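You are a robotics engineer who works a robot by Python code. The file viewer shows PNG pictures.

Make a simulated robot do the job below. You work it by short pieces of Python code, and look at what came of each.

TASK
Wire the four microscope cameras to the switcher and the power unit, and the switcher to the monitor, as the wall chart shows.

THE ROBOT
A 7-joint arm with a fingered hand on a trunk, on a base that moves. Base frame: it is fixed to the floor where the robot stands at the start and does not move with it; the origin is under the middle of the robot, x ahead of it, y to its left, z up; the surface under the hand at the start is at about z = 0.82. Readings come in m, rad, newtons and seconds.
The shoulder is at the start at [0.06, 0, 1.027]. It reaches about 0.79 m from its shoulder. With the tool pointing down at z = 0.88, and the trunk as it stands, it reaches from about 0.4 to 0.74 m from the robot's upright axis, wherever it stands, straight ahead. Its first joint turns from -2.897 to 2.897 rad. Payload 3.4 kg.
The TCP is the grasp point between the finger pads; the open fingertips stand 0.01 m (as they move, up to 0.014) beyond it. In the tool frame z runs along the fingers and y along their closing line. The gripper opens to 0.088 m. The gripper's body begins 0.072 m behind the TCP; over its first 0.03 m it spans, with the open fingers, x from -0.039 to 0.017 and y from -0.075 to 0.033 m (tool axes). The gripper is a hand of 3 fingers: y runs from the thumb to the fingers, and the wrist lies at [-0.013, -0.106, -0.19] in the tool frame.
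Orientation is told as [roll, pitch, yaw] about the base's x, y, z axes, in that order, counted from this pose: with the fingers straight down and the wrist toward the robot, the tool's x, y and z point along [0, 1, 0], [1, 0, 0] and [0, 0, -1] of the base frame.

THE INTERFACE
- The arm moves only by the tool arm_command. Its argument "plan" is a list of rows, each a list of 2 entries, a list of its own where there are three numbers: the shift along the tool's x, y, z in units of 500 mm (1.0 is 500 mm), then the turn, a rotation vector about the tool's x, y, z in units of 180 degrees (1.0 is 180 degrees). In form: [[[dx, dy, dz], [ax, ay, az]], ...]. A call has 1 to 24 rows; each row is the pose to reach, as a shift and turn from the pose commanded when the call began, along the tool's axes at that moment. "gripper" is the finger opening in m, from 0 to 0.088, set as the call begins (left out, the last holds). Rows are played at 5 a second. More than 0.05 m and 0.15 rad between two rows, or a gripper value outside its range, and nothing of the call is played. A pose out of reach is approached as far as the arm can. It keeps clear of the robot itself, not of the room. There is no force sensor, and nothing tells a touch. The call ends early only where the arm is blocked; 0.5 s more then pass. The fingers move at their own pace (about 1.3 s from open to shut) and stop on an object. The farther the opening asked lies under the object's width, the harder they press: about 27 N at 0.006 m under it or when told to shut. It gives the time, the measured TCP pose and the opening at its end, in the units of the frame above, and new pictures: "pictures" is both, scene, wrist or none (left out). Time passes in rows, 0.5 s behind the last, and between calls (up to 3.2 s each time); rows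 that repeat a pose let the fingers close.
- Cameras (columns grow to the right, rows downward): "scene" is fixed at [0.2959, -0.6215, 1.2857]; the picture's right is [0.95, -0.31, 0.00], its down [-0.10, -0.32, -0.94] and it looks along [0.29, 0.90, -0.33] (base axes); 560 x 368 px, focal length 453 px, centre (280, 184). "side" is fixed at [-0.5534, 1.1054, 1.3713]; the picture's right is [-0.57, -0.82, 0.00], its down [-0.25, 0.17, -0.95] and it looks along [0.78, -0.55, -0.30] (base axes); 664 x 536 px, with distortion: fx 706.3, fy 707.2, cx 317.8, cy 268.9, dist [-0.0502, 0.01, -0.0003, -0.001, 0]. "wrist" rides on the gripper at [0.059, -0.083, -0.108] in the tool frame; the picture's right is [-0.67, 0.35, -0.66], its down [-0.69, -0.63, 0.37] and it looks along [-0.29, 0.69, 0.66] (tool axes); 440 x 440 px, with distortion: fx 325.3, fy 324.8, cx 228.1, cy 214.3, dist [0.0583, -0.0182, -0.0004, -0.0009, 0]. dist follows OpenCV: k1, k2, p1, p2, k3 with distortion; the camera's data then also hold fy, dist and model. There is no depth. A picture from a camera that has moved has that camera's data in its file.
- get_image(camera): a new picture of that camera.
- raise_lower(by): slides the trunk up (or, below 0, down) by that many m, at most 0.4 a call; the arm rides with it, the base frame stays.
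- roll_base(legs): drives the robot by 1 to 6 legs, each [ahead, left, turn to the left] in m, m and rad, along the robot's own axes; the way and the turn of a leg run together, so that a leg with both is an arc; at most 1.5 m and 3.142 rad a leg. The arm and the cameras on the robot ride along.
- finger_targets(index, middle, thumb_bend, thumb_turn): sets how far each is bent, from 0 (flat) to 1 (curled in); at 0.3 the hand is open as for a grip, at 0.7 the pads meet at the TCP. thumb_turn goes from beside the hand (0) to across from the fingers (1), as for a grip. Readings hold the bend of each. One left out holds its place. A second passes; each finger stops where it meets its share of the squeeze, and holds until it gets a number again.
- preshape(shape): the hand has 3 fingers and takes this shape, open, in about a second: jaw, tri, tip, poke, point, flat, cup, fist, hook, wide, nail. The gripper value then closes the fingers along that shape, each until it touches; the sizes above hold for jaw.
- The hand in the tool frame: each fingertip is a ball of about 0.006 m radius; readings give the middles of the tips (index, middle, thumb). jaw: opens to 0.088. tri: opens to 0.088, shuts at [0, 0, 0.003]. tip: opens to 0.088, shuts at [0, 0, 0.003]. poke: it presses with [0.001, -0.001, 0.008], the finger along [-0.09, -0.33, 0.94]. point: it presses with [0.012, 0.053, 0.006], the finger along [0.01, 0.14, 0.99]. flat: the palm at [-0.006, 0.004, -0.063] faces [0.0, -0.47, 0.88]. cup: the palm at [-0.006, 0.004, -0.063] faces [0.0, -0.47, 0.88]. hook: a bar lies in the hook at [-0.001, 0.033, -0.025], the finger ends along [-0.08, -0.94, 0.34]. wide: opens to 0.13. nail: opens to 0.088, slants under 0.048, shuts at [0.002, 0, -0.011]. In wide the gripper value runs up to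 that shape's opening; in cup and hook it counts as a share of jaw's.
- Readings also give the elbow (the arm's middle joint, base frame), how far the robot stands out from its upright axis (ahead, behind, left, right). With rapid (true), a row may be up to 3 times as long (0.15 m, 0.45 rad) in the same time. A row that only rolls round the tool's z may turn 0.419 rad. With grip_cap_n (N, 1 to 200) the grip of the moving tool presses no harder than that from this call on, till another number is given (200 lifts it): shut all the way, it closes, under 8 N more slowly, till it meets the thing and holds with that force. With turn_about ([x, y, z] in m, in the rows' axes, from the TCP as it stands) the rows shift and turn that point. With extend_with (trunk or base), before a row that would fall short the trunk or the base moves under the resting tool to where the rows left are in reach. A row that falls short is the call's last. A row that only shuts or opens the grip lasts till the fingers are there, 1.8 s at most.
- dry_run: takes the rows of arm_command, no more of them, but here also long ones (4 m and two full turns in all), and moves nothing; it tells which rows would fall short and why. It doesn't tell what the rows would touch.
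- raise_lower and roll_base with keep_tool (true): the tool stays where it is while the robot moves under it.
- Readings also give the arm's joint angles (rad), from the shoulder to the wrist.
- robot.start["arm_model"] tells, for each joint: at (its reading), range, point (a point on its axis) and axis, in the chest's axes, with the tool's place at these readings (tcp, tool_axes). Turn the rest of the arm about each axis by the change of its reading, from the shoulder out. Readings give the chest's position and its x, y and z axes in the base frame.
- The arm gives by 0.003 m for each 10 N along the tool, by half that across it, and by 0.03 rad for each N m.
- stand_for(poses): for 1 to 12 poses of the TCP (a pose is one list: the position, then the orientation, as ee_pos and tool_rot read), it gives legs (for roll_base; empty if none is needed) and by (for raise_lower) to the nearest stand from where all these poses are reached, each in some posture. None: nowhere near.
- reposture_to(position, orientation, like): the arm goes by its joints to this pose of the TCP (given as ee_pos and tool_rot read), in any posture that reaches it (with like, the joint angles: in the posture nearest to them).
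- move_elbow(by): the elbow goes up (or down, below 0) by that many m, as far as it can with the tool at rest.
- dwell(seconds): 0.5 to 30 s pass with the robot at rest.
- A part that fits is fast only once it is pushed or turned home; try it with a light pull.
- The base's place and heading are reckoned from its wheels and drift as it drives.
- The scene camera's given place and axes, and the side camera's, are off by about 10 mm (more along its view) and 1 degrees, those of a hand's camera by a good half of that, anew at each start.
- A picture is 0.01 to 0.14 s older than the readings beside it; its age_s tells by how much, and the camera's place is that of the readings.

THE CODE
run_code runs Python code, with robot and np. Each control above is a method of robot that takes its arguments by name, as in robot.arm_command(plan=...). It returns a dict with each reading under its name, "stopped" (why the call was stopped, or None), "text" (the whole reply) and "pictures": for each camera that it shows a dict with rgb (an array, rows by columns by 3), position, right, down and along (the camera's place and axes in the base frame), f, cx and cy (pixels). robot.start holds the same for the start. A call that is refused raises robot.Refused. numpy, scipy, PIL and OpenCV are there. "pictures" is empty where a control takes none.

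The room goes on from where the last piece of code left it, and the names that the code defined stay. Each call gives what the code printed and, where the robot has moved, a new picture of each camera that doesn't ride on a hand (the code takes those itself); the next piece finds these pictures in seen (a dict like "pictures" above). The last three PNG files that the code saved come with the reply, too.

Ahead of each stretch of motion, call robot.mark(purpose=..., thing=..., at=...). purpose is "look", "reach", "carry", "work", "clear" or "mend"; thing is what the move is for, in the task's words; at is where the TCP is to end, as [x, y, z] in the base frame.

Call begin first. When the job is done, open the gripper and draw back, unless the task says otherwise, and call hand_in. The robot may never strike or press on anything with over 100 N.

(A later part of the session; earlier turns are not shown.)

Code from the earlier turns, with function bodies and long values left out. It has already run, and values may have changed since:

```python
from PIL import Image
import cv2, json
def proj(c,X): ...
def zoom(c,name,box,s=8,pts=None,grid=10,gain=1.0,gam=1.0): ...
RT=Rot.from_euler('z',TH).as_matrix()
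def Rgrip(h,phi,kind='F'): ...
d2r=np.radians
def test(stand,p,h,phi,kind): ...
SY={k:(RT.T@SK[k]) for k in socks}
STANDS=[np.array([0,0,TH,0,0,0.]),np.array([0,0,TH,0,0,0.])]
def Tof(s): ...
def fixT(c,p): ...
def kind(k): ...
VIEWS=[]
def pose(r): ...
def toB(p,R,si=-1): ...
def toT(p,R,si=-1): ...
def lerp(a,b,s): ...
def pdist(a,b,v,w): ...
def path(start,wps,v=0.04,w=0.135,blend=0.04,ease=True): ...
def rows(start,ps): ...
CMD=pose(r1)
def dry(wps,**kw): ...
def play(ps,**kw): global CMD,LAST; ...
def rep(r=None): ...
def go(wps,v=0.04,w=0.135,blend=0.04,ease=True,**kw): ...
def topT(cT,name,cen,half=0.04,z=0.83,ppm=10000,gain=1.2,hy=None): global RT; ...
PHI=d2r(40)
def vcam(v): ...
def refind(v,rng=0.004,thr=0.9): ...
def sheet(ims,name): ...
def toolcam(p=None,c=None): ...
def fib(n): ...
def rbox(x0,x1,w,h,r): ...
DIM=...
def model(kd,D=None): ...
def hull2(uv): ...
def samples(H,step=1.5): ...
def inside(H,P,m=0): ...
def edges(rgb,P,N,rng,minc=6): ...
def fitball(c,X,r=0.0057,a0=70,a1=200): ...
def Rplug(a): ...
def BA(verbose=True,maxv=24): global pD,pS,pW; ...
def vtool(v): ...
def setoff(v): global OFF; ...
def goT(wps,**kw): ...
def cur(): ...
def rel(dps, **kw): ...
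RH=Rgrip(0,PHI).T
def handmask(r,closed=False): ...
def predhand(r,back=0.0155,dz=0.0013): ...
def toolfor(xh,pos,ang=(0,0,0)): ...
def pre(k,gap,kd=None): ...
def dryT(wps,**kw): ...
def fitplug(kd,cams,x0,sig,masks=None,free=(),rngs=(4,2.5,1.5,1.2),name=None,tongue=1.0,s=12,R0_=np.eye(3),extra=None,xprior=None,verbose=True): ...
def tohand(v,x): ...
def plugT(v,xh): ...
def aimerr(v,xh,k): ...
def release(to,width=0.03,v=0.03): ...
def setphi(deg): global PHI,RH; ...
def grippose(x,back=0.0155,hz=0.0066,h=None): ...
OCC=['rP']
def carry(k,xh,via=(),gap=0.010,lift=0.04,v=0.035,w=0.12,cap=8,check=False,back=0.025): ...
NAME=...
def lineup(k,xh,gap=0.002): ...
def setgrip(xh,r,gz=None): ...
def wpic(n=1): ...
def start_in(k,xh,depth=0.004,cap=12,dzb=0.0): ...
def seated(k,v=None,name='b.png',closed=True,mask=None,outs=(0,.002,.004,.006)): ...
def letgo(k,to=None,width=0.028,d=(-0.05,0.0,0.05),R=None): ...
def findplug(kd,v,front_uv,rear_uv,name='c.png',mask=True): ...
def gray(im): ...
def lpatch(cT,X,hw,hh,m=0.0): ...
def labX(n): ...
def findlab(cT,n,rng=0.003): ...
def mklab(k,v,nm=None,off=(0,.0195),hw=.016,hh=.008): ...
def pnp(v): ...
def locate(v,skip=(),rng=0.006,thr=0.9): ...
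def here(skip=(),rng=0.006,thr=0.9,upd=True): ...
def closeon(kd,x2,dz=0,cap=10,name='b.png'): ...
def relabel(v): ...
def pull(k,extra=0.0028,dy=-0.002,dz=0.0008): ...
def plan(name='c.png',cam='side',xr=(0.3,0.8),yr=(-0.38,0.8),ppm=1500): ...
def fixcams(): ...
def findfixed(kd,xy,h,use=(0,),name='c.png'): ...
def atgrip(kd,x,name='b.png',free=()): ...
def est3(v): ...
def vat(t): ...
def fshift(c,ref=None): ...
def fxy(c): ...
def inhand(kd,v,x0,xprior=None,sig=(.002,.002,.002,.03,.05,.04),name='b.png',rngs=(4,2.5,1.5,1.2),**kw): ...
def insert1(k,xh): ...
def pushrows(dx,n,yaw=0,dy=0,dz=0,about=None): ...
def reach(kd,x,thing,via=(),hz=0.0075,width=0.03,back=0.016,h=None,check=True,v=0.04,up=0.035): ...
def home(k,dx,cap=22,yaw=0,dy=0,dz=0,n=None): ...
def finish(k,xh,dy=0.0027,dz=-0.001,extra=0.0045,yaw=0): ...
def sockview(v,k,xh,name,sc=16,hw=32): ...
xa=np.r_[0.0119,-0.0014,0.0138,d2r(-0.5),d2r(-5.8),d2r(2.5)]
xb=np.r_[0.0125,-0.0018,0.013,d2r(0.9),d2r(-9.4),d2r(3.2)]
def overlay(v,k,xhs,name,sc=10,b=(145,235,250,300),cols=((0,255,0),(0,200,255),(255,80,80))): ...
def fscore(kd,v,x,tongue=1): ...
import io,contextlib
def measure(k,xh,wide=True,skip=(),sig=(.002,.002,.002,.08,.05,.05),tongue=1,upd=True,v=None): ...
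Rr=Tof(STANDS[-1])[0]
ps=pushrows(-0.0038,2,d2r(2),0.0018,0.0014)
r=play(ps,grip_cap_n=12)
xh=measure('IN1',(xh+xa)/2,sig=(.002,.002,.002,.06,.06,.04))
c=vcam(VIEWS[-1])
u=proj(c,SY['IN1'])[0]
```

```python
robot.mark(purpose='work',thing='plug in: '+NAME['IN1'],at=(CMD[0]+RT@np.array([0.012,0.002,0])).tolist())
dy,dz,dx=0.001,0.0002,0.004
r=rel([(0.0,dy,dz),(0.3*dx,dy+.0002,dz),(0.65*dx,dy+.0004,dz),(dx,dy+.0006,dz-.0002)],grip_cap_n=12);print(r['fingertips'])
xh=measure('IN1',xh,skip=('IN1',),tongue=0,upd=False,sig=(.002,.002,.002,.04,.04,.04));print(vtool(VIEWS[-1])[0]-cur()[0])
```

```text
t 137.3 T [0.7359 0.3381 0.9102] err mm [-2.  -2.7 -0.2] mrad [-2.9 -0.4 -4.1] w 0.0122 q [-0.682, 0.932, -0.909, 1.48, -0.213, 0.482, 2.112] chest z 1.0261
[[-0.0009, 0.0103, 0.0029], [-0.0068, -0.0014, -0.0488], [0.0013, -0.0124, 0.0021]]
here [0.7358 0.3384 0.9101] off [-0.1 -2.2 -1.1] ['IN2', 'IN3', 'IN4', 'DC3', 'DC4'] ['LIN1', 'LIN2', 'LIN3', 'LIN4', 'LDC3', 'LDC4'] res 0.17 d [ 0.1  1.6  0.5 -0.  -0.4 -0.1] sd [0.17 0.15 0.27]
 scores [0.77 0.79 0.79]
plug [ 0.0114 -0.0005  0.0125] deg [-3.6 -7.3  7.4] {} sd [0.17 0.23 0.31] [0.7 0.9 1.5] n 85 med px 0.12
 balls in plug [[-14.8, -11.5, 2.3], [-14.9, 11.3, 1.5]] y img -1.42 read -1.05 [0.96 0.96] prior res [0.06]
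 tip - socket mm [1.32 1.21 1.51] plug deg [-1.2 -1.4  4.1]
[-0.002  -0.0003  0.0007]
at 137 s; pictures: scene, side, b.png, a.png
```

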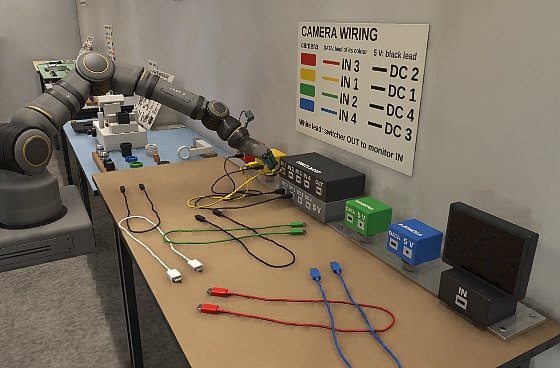

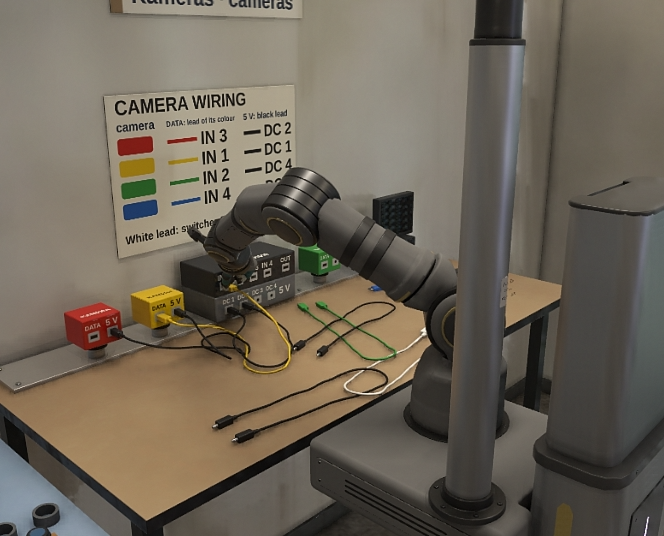

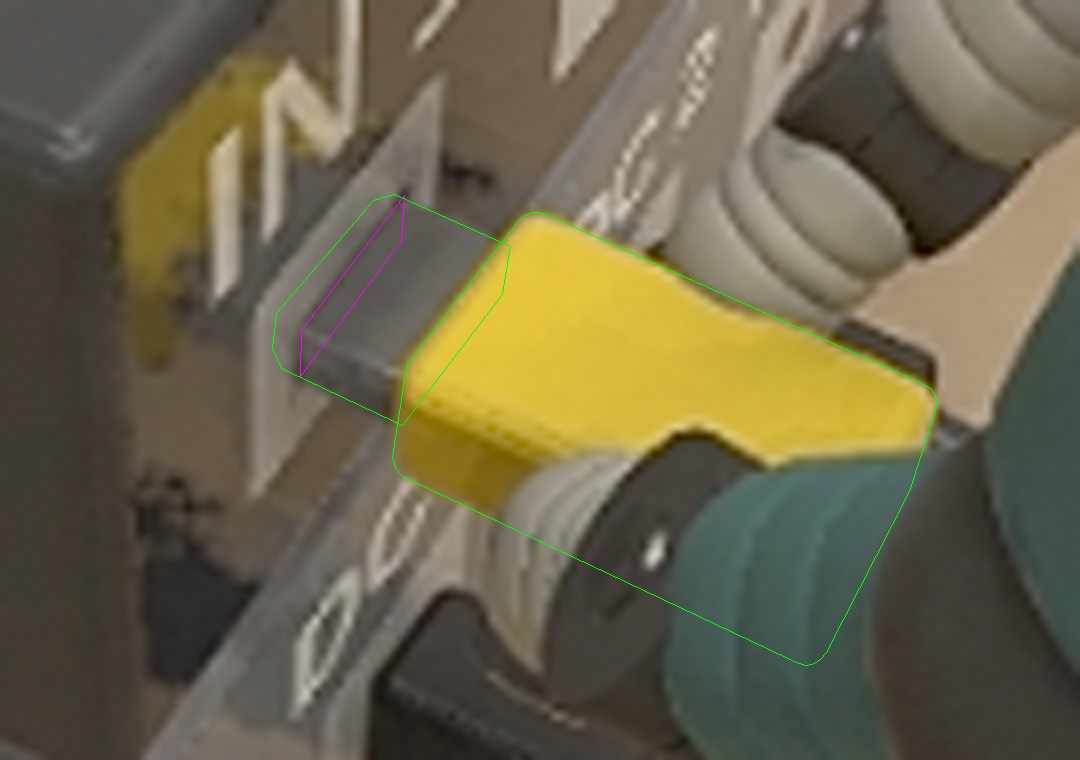

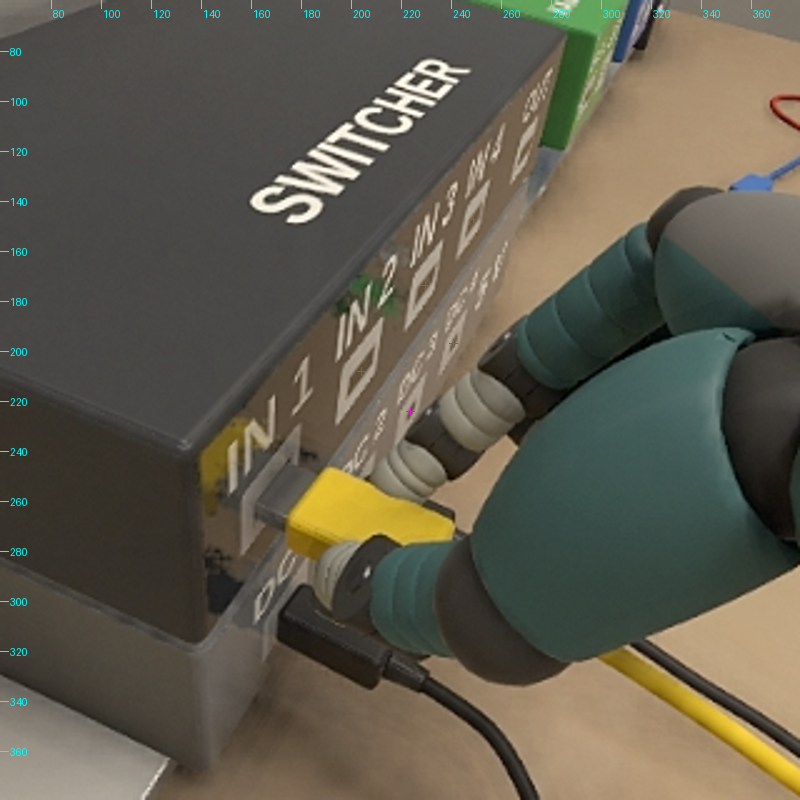

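```python
sockview(VIEWS[-1],'IN1',None,'a.png',sc=18);seated('IN1',outs=(0.007,0.008,0.009))
```

```text
seat IN1 face - panel mm [-7.36  0.42  0.04] deg [-1.6 -0.6  3.7] score 0.89
at 137 s; pictures: a.png, b.png
```

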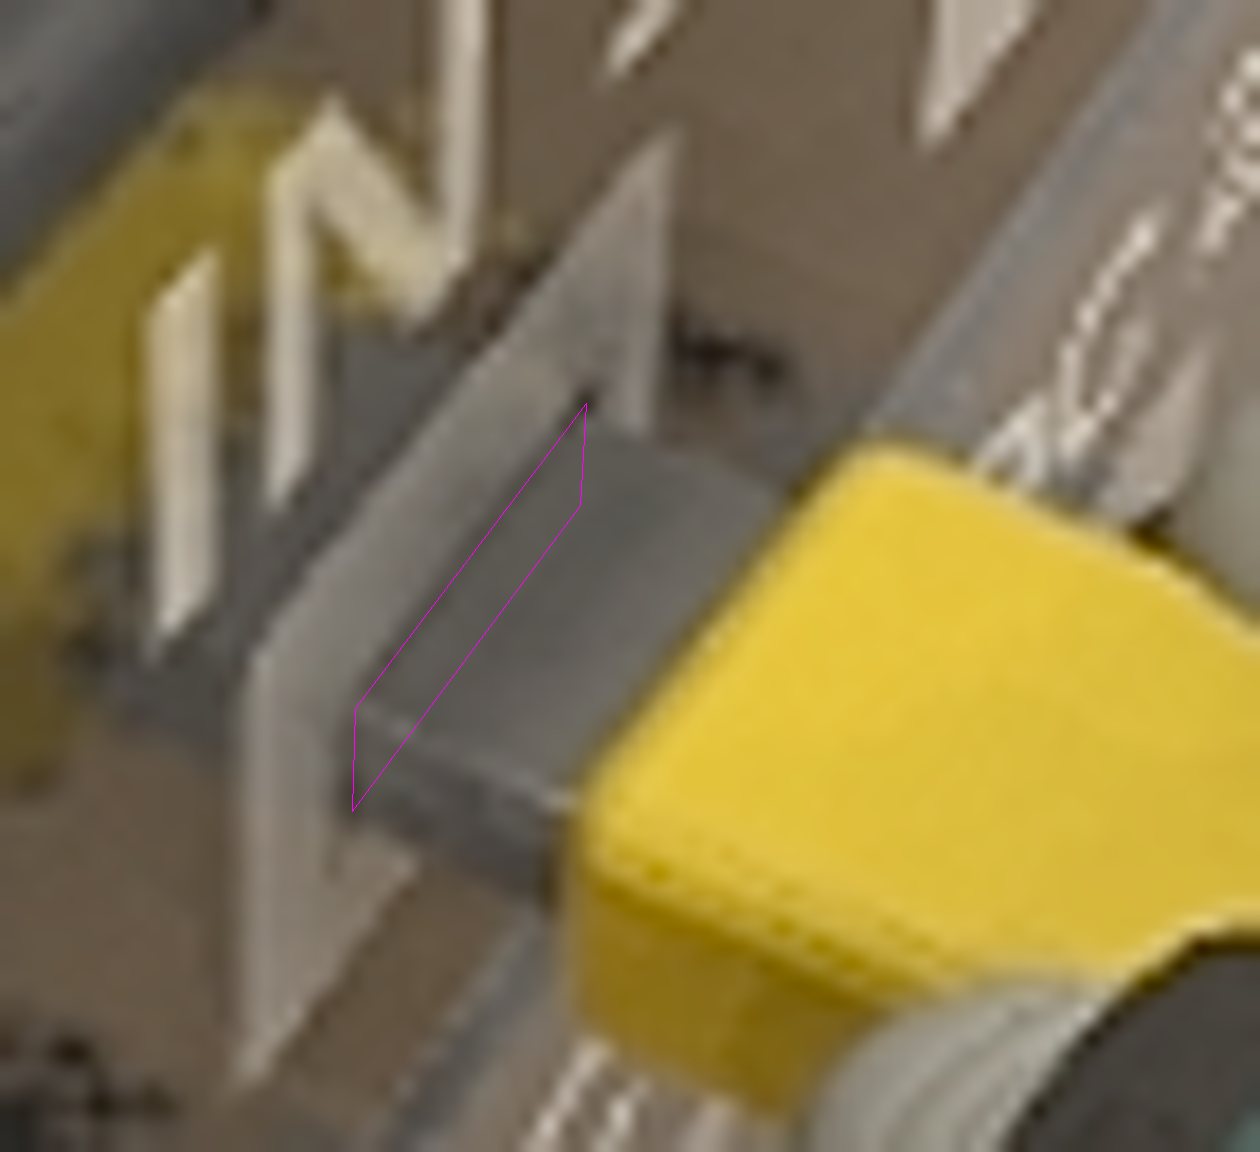

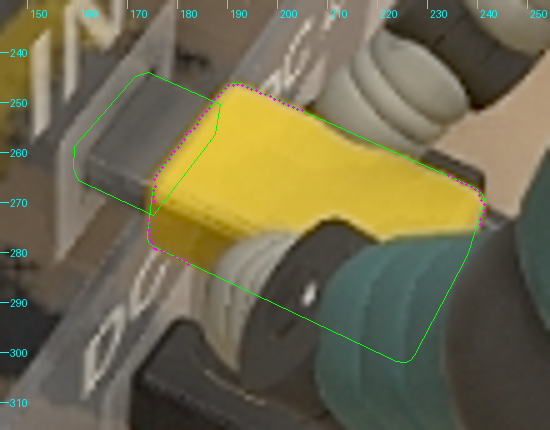

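```python
xs=home('IN1',0.0074+0.0032,dy=0.0028,dz=-0.0014,cap=24);print(vtool(VIEWS[-1])[0]-cur()[0])
if xs[0]-0.76>-0.0003: xs=pull('IN1',extra=0.0033,dy=-0.0028,dz=0.001);print('PULLED',vtool(VIEWS[-1])[0]-cur()[0])
```

```text
t 139.4 T [0.7411 0.3399 0.9106] err mm [-7.4 -3.7  1.6] mrad [-1.   3.7 -9.3] w 0.0099 q [-0.654, 0.955, -0.892, 1.424, -0.202, 0.515, 2.105] chest z 1.0274
[[-0.0001, 0.011, 0.0025], [-0.0068, -0.0014, -0.0488], [-0.0015, -0.011, 0.0011]]
here [0.7418 0.3383 0.9101] off [-0.1 -2.2 -1.1] ['IN2', 'IN3', 'IN4'] ['LIN1', 'LIN2', 'LIN3', 'LDC3', 'LDC4'] res 0.19 d [ 0.4  0.5  0.3 -0.3 -0.1 -0.5] sd [0.19 0.17 0.36]
 tips - socket [[-16.5, -10.7, 3.3], [-19.1, 11.2, 2.5]]
 seat IN1 face - panel mm [-3.77 -0.17 -0.06] deg [ 0.9 -0.1  2.3] score 0.91
[-0.0066 -0.0032  0.0022]
at 139 s; pictures: scene, side, a.png, b.png
```

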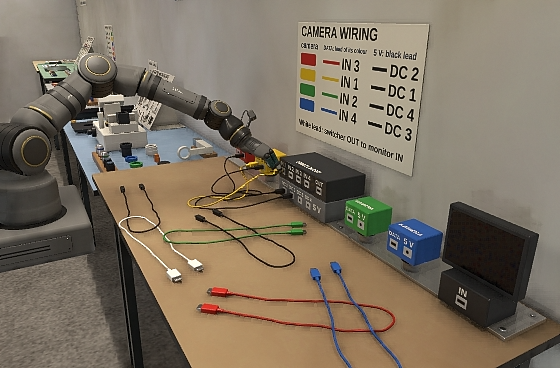

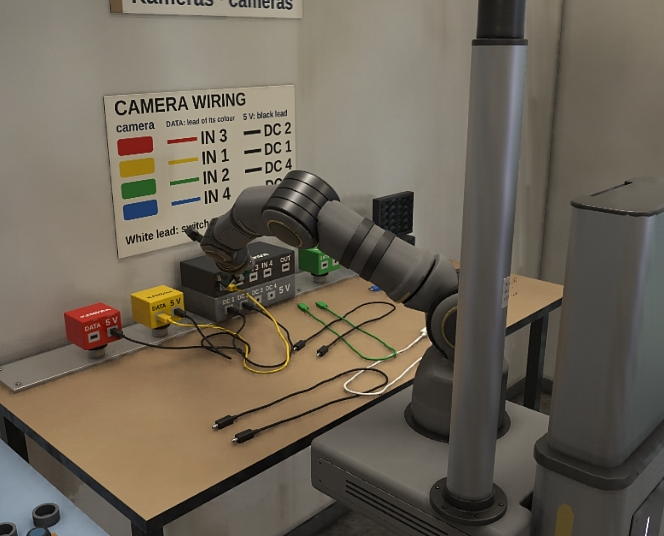

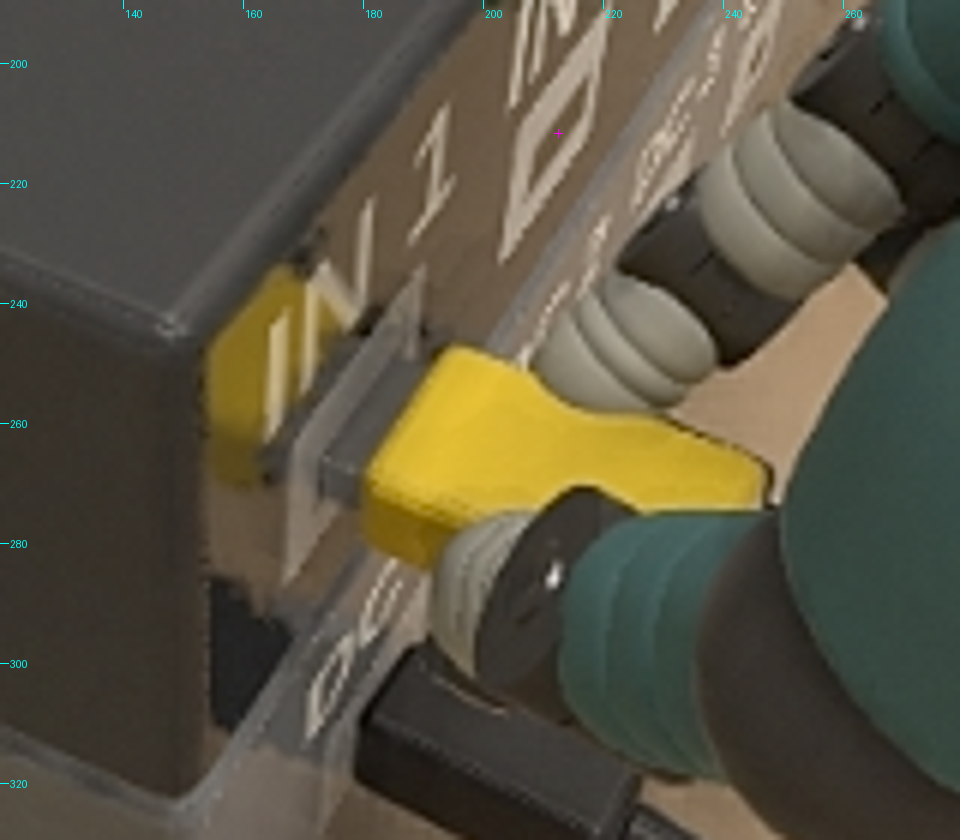

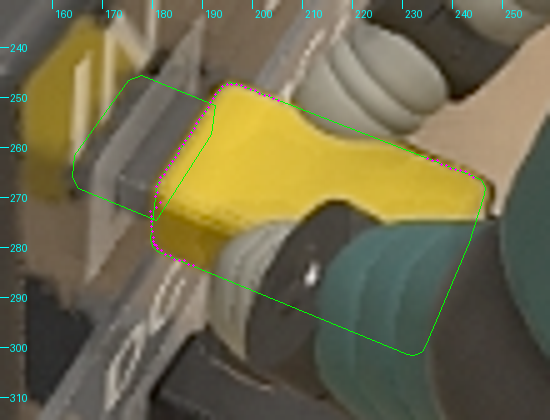

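```python
xs=home('IN1',0.0008,dy=0.0015,dz=-0.001,cap=26);print(vtool(VIEWS[-1])[0]-cur()[0])
if xs[0]-0.76>-0.0003: xs=pull('IN1',extra=0.0033,dy=-0.0038,dz=0.0015);print('PULLED',vtool(VIEWS[-1])[0]-cur()[0])
```

```text
t 140.3 T [0.7431 0.3405 0.9086] err mm [-6.2 -4.7  0.6] mrad [-0.9  0.7 -9.2] w 0.01 q [-0.653, 0.963, -0.89, 1.415, -0.201, 0.517, 2.108] chest z 1.0256
[[-0.0001, 0.011, 0.0025], [-0.0068, -0.0014, -0.0488], [0.0014, -0.01, 0.0023]]
here [0.7442 0.3394 0.9086] off [-0.1 -2.2 -1.1] ['IN2', 'IN3', 'IN4'] ['LIN1', 'LIN2', 'LIN3', 'LDC4'] res 0.23 d [ 0.5  0.5 -0.2 -0.5  0.1 -0.3] sd [0.19 0.18 0.36]
 tips - socket [[-14.1, -9.7, 1.7], [-13.7, 11.4, 1.7]]
 seat IN1 face - panel mm [-0.45  0.34 -0.4 ] deg [-1.   4.4  6. ] score 0.93
[-0.005  -0.0036  0.0016]
at 140 s; pictures: scene, side, a.png, b.png
```

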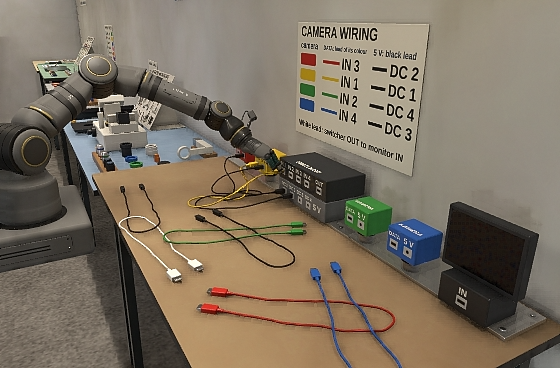

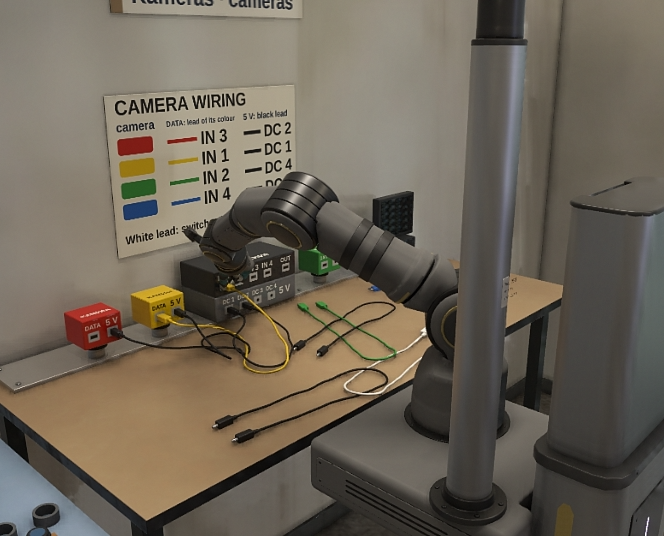

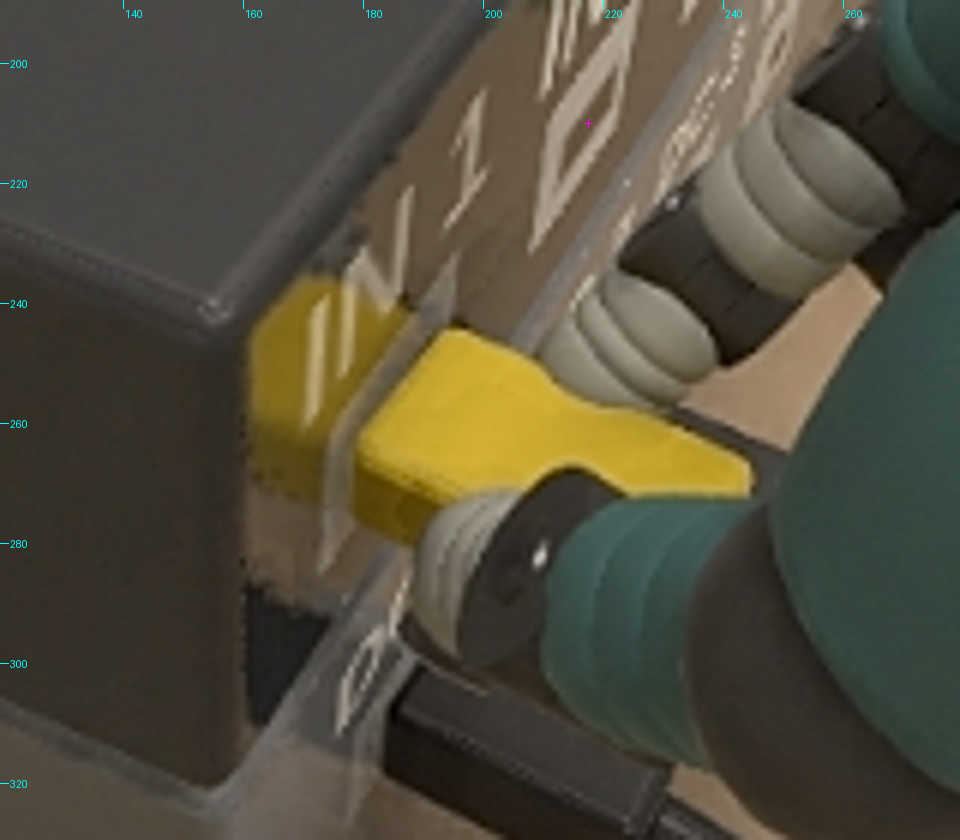

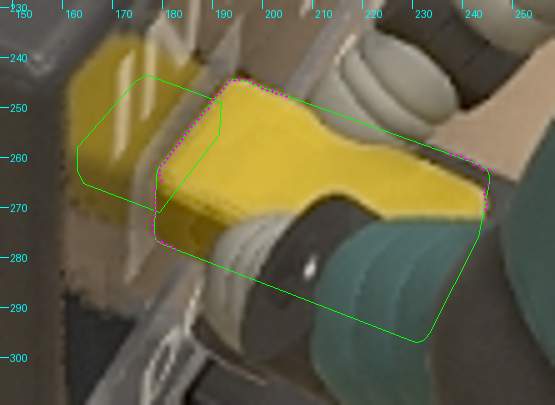

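```python
def chroma(v):
    # picture in which only colour counts, for the coloured plugs
    I=v['c']['rgb'].astype(float);s=I.sum(2,keepdims=True)+30;J=np.clip(128+500*(I-I.mean(2,keepdims=True))/s,0,255).astype(np.uint8)
    w=dict(v);w['c']=dict(v['c']);w['c']['rgb']=J;return w
xs=seated('IN1',chroma(VIEWS[-1]),outs=(0,.001))
def seat0(k,v=None,closed=True,name='c.png'):
    v=v or VIEWS[-1];x,_=fitplug(kind(k),[vcam(v)],np.r_[SY[k],0,0,0],[.002,.0004,.0004,.03,.03,.05],[handmask(v['r'],closed)],tongue=0,rngs=(1.5,1.2),verbose=False,name=name)
    print(' seat0',k,((x[:3]-SY[k])*1e3).round(2),np.degrees(x[3:6]).round(1));return x
seat0('IN1')
```

```text
seat IN1 face - panel mm [0.07 0.   0.28] deg [-2.5 -0.8  2.1] score 0.79
 seat0 IN1 [-0.45  0.4  -0.28] [-0.6  3.6  5.9]
at 140 s; pictures: b.png, c.png
```

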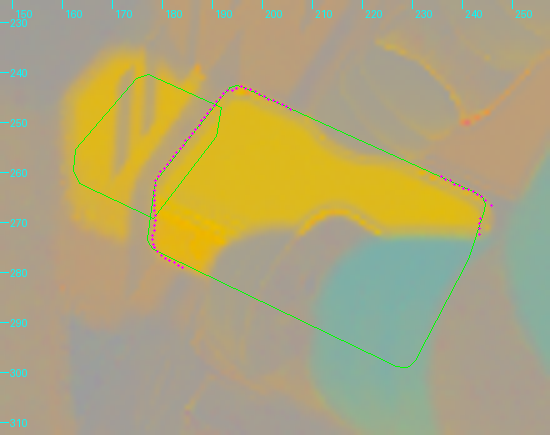

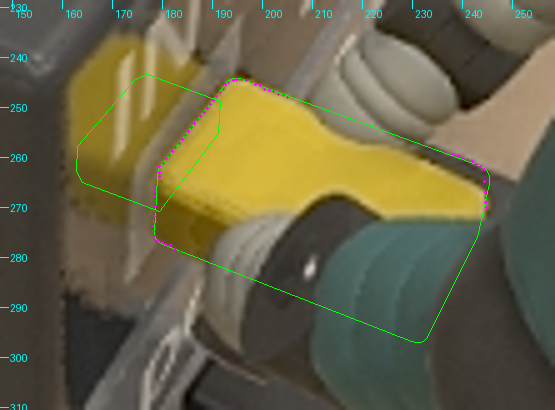

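```python
xs=pull('IN1',extra=0.0035,dy=-0.0042,dz=0.0016);print('PULLED',vtool(VIEWS[-1])[0]-cur()[0]);seated('IN1',chroma(VIEWS[-1]),outs=(0,.001),name=None)
plan('c.png','side',(0.3,0.8),(-0.1,0.7),1500)
```

```text
t 141.3 T [0.7415 0.3394 0.9089] err mm [ 0.8 -1.5 -0.7] mrad [-1.8 -2.4 -1. ] w 0.0108 q [-0.668, 0.948, -0.902, 1.454, -0.206, 0.489, 2.108] chest z 1.0265
[[-0.0001, 0.011, 0.0025], [-0.0074, -0.0014, -0.0499], [0.0029, -0.0113, 0.002]]
here [0.7417 0.3389 0.9086] off [-0.1 -2.2 -1.1] ['IN2', 'IN3', 'IN4', 'OUT'] ['LIN1', 'LIN2', 'LIN3', 'LIN4', 'LDC3'] res 0.25 d [ 0.5 -0.2  0.  -1.1 -0.6  0.1] sd [0.19 0.17 0.33]
 seat IN1 face - panel mm [-0.58  0.47 -0.51] deg [-0.8  5.2  6.6] score 0.73
PULLED [0.001  0.0001 0.0001]
 seat IN1 face - panel mm [-0.26  0.35  0.28] deg [-0.9 -3.2 -4. ] score 0.78
at 141 s; pictures: scene, side, a.png, b.png, c.png
```

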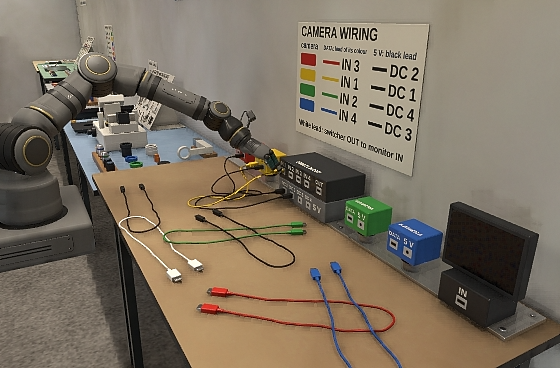

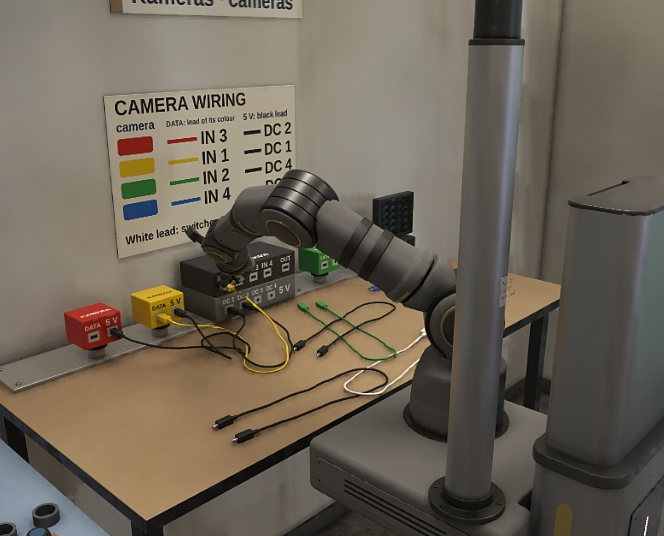

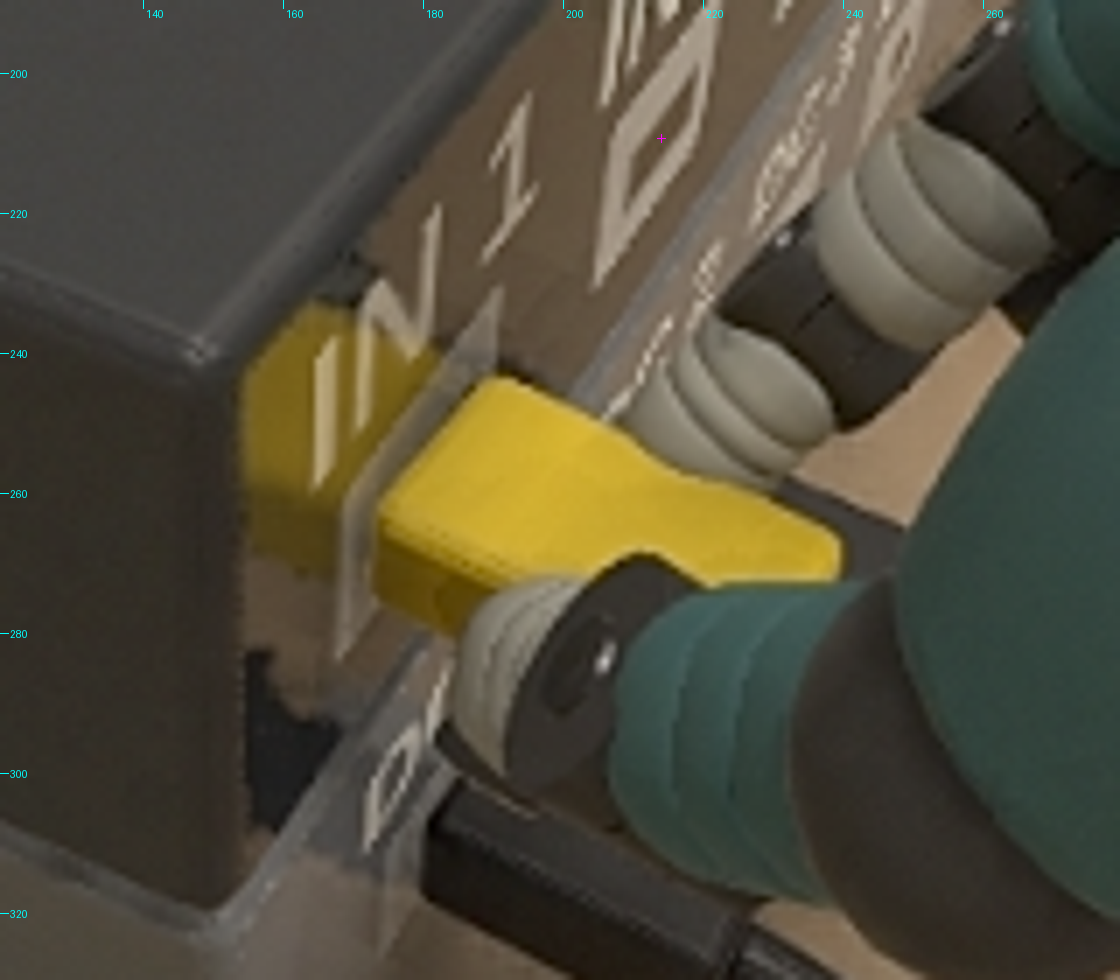

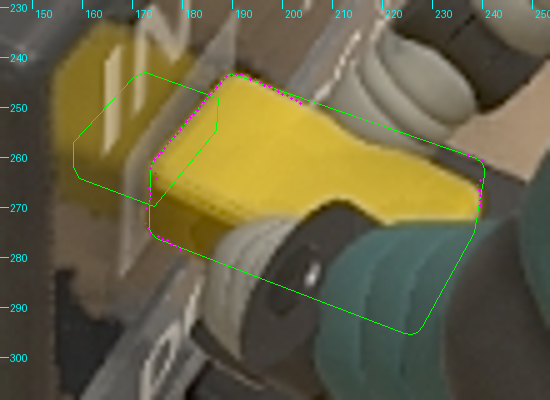

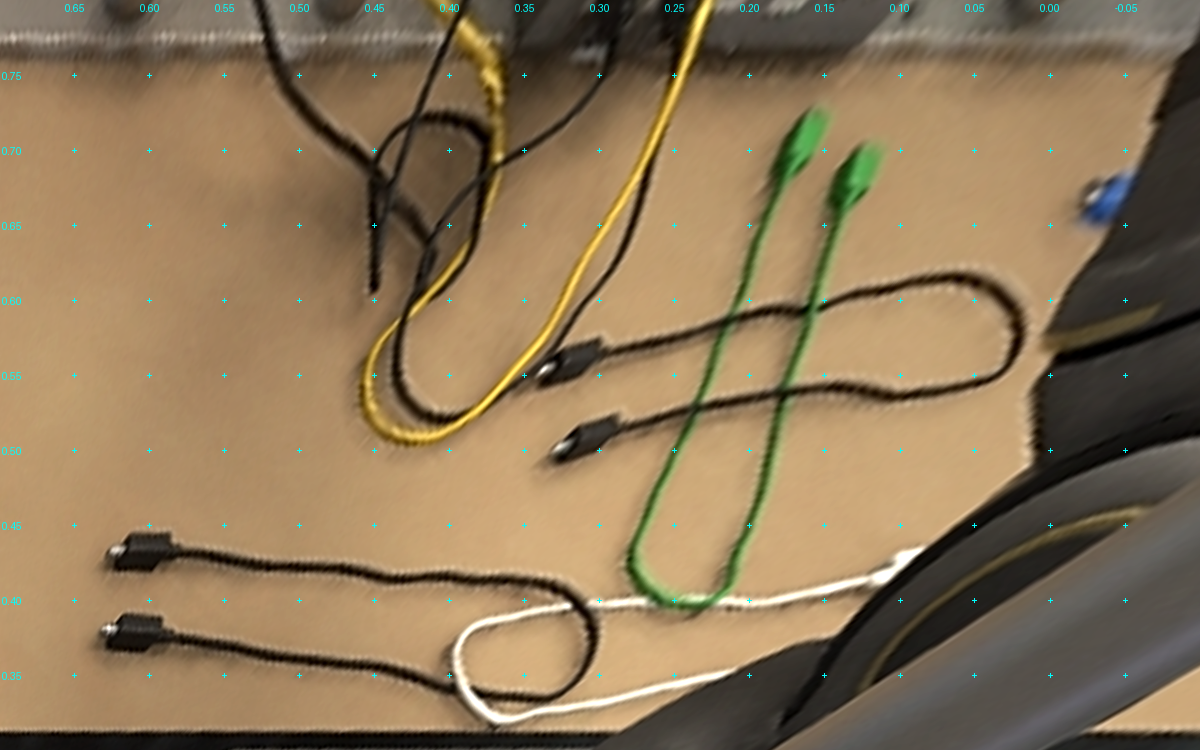

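```python
cs=fixcams()
def bigzoom(c,X,hw,hh,sc,name):
    u=proj(c,np.array(X))[0].astype(int);b=(u[0]-hw,u[1]-hh,u[0]+hw,u[1]+hh)
    im=cv2.resize(c['rgb'][b[1]:b[3],b[0]:b[2]],None,fx=sc,fy=sc,interpolation=cv2.INTER_LANCZOS4);Image.fromarray(im).save(name)
bigzoom(cs[0],[.37,.34,.823],45,25,14,'a.png');bigzoom(cs[1],[.37,.34,.823],35,25,16,'b.png');bigzoom(cs[0],[.55,.22,.823],55,35,11,'c.png')
```

```text
at 141 s; pictures: a.png, b.png, c.png
```

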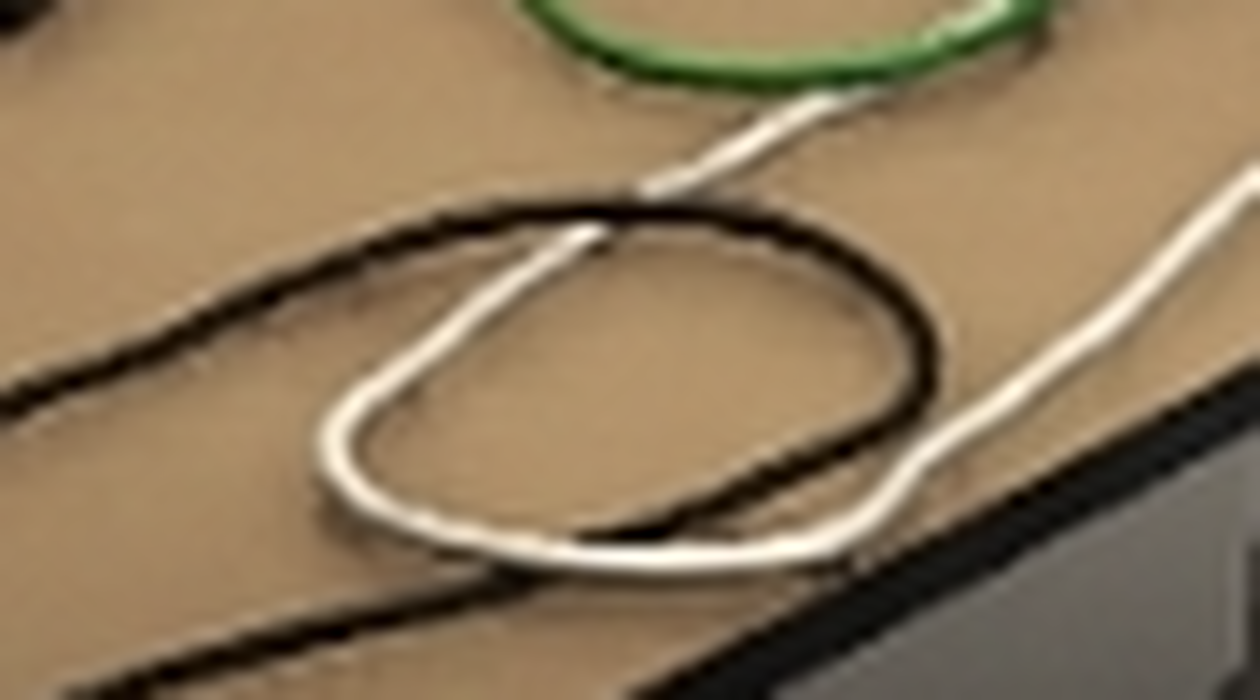

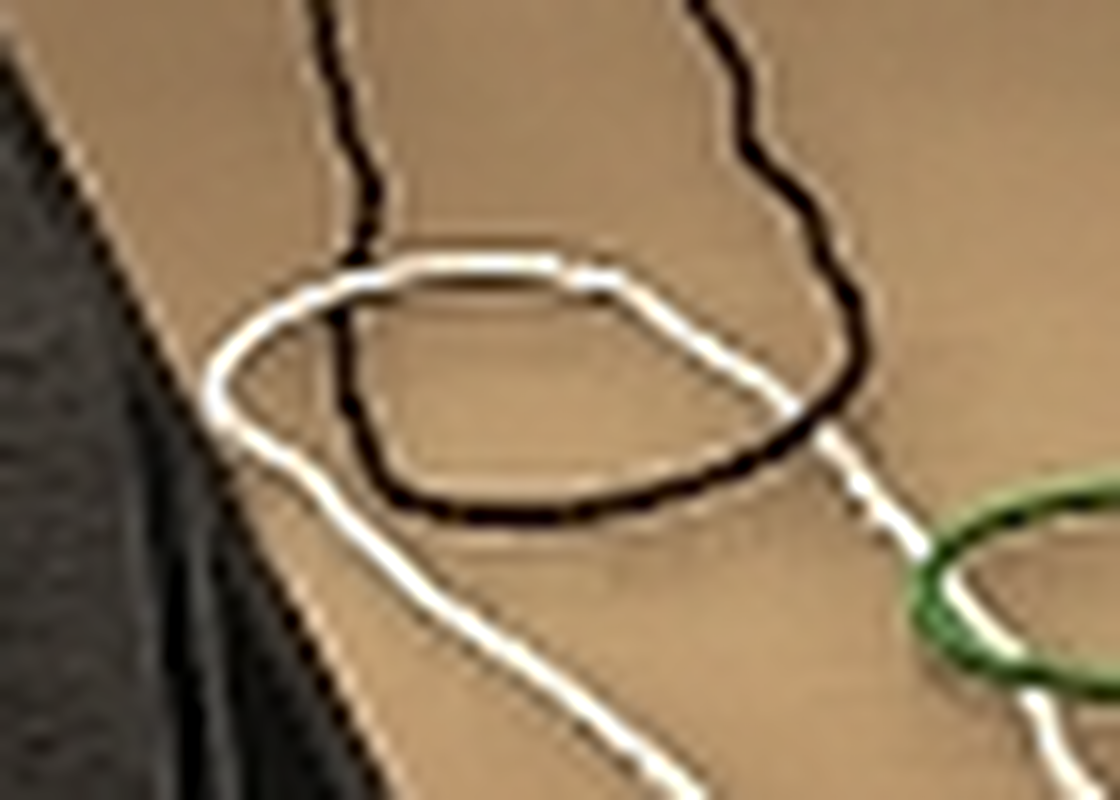

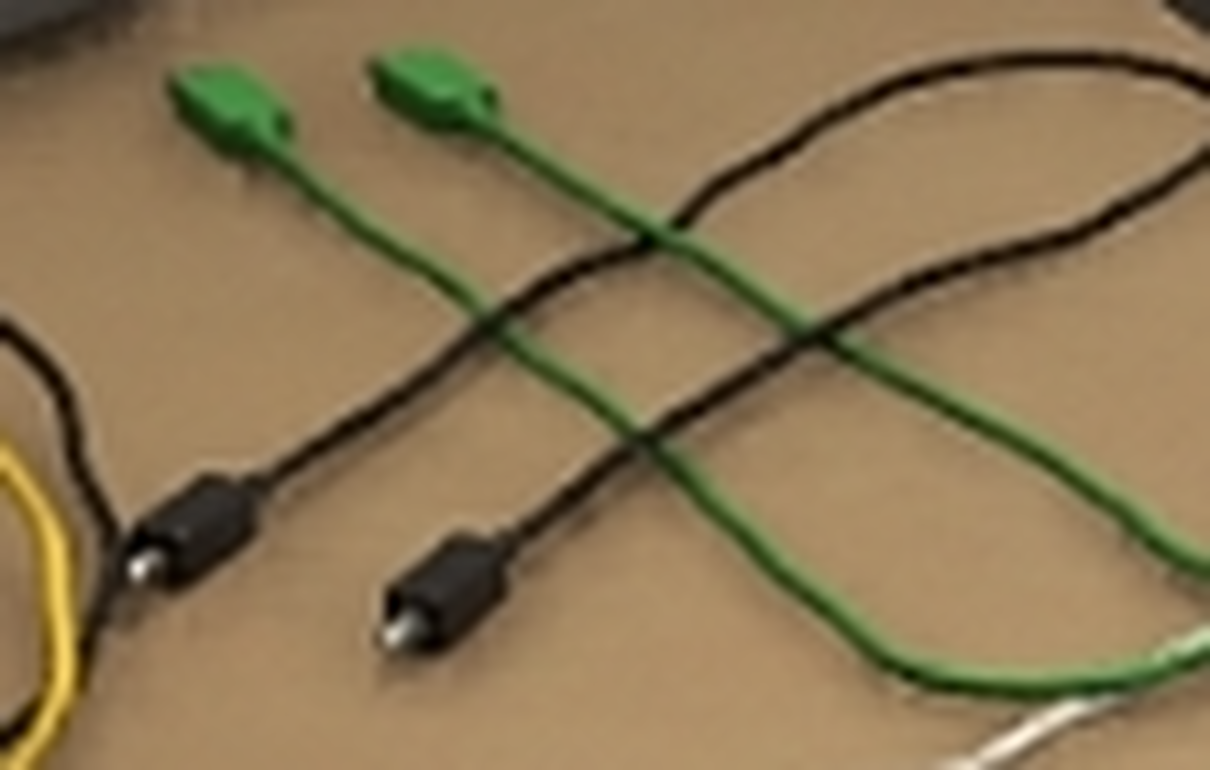

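```python
T_={'D1':((0.562,0.305,0.83),103),'D2':((0.512,0.298,0.83),105),'Ca':((0.433,0.60,0.83),87),'Cb':((0.38,0.605,0.83),87),'DC3':((0.75,0.25,0.853),0),'IN2':((0.75,0.30,0.908),0),'MON':((0.75,-0.268,0.853),0),'bP':((0.75,-0.138,0.885),0),'g1':((0.70,0.167,0.83),-22),'b1':((0.667,-0.045,0.83),75),'w1':((0.42,0.10,0.83),-83),'w2':((0.372,0.085,0.83),-88),'r1':((0.428,-0.015,0.83),143),'r2':((0.395,-0.053,0.83),143)}
for st in[(0.10,0.10),(0.10,0.14)]:
    print(st)
    for n,(p,h) in T_.items():
        q,e,_,el,_,w=test(st,p,h,42,'F');print(' ',n,q,e,el,w,'wr',np.linalg.norm(w-[st[0]+.06,st[1],1.027]).round(3))
```

```text
(0.1, 0.1)
  D1 [-0.53  0.61 -0.4   2.13  2.03  0.85 -1.54] 0.0001 [0.32 0.18 1.22] [0.49 0.15 0.96] wr 0.34
  D2 [-0.83  0.61 -0.7   2.32  2.11  1.03 -1.57] 0.0 [0.29 0.21 1.23] [0.45 0.14 0.96] wr 0.3
  Ca [-0.44  1.    0.89  1.81 -2.27  0.9   3.  ] 0.0001 [0.36 0.22 1.15] [0.32 0.47 0.96] wr 0.409
  Cb [-0.46  1.08  1.01  1.88 -2.29  1.09  3.  ] 0.0001 [0.36 0.23 1.13] [0.27 0.47 0.96] wr 0.392
  DC3 [-0.52  1.04 -0.    1.11 -1.09  1.08  2.95] 0.0 [0.37 0.22 1.13] [0.61 0.36 0.99] wr 0.521
  IN2 [-0.58  1.07  0.04  0.87 -1.03  1.26  2.79] 0.0 [0.37 0.23 1.12] [0.61 0.41 1.04] wr 0.547
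  MON [ 0.16  1.18 -0.7   1.09  0.73  0.17  0.98] 0.0 [0.4  0.04 1.1 ] [ 0.61 -0.16  0.99] wr 0.521
  bP [-0.23  0.94 -0.75  1.46 -0.27  0.15  2.04] 0.0 [0.39 0.13 1.16] [ 0.61 -0.03  1.02] wr 0.468
  g1 [-0.75  1.09 -0.5   1.24 -0.56  1.09  3.  ] 0.0001 [0.35 0.25 1.12] [0.61 0.32 0.96] wr 0.505
  b1 [ 0.21  0.91 -0.5   1.59  1.74  1.04 -1.22] 0.0001 [0.38 0.04 1.16] [ 0.53 -0.15  0.96] wr 0.452
  w1 [-1.41  1.36 -1.25  1.93  0.58  1.55  3.  ] 0.0001 [0.23 0.35 1.07] [0.51 0.25 0.96] wr 0.387
  w2 [-1.5   1.33 -1.26  2.12  0.62  1.52  3.  ] 0.0001 [0.21 0.35 1.08] [0.47 0.23 0.96] wr 0.343
  r1 [-1.79 -0.97 -2.36  1.72  0.05  1.31 -1.31] 0.0001 [ 0.23 -0.12  1.15] [ 0.47 -0.18  0.96] wr 0.423
  r2 [-1.65 -1.01 -2.32  1.7  -0.06  1.39 -1.33] 0.0001 [ 0.2  -0.13  1.15] [ 0.44 -0.22  0.96] wr 0.43
(0.1, 0.14)
  D1 [-0.5   0.63 -0.5   2.15  1.96  0.96 -1.53] 0.0001 [0.32 0.21 1.22] [0.49 0.15 0.96] wr 0.337
  D2 [-0.78  0.65 -0.79  2.33  2.03  1.14 -1.58] 0.0 [0.3  0.25 1.22] [0.45 0.14 0.96] wr 0.298
  Ca [-0.24  1.03  1.01  1.98 -2.38  0.97  3.  ] 0.0001 [0.38 0.22 1.15] [0.32 0.47 0.96] wr 0.373
  Cb [-0.28  1.12  1.11  2.05 -2.38  1.17  3.  ] 0.0001 [0.38 0.24 1.13] [0.27 0.47 0.96] wr 0.354
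  DC3 [-0.47  0.97 -0.04  1.25 -1.13  0.99  2.98] 0.0 [0.37 0.24 1.15] [0.61 0.36 0.99] wr 0.502
  IN2 [-0.52  0.96  0.01  1.08 -1.06  1.16  2.84] 0.0 [0.36 0.26 1.15] [0.61 0.41 1.04] wr 0.525
  MON [ 0.26  1.29 -0.76  0.89  0.86  0.26  0.89] 0.0 [0.4  0.05 1.08] [ 0.61 -0.16  0.99] wr 0.542
  bP [-0.11  0.98 -0.73  1.38  0.05  0.13  1.67] 0.0 [0.39 0.14 1.15] [ 0.61 -0.03  1.02] wr 0.481
  g1 [-0.72  1.05 -0.53  1.35 -0.59  0.99  3.  ] 0.0001 [0.35 0.28 1.13] [0.61 0.32 0.96] wr 0.489
  b1 [ 0.29  0.99 -0.52  1.46  1.7   1.11 -1.17] 0.0001 [0.38 0.06 1.15] [ 0.53 -0.15  0.96] wr 0.475
  w1 [-1.32  1.26 -1.2   1.99  0.48  1.41  3.  ] 0.0001 [0.26 0.37 1.09] [0.51 0.25 0.96] wr 0.373
  w2 [ 1.76 -1.23  1.93  2.17  0.52  1.37  3.  ] 0.0001 [0.24 0.38 1.1 ] [0.47 0.23 0.96] wr 0.33
  r1 [-1.78 -1.04 -2.37  1.58 -0.    1.42 -1.32] 0.0001 [ 0.23 -0.09  1.14] [ 0.47 -0.18  0.96] wr 0.451
  r2 [-1.65 -1.08 -2.33  1.54 -0.1   1.5  -1.35] 0.0001 [ 0.21 -0.1   1.13] [ 0.44 -0.22  0.96] wr 0.461
at 141 s; pictures: none, as the robot has not moved
```

```python
v=letgo('IN1',d=(-0.065,0.015,0.055),width=0.026,R=Rgrip(d2r(12),PHI))
seated('IN1',chroma(v),closed=False,outs=(0,.001),name=None)
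```

```text
t 143.7 T [0.6745 0.3545 0.9657] err mm [-1.3 -1.5  1.1] mrad [ 1.8  1.7 -0. ] w 0.0246 q [-0.983, 0.602, -1.134, 1.925, -0.326, 0.194, 2.058] chest z 1.0266
here [0.6755 0.3537 0.9642] off [-0.2 -2.3 -0.4] ['IN2', 'IN3', 'IN4', 'OUT', 'DC3', 'DC4', 'gD', 'gP', 'bD'] ['LIN1', 'LIN2', 'LIN3', 'LIN4', 'LOUT', 'LDC2', 'LDC3', 'LDC4', 'LgD', 'L5V'] res 0.34 d [ 0.3  1.7  0.8 -0.5  0.6 -0.2] sd [0.24 0.21 0.27]
 seat IN1 face - panel mm [-0.66  0.27 -0.13] deg [-2.8  0.1  1.4] score 0.86
 seat IN1 face - panel mm [-0.71  0.14  1.37] deg [-1.3 -2.8  3.4] score 0.77
at 144 s; pictures: scene, side, a.png, b.png
```

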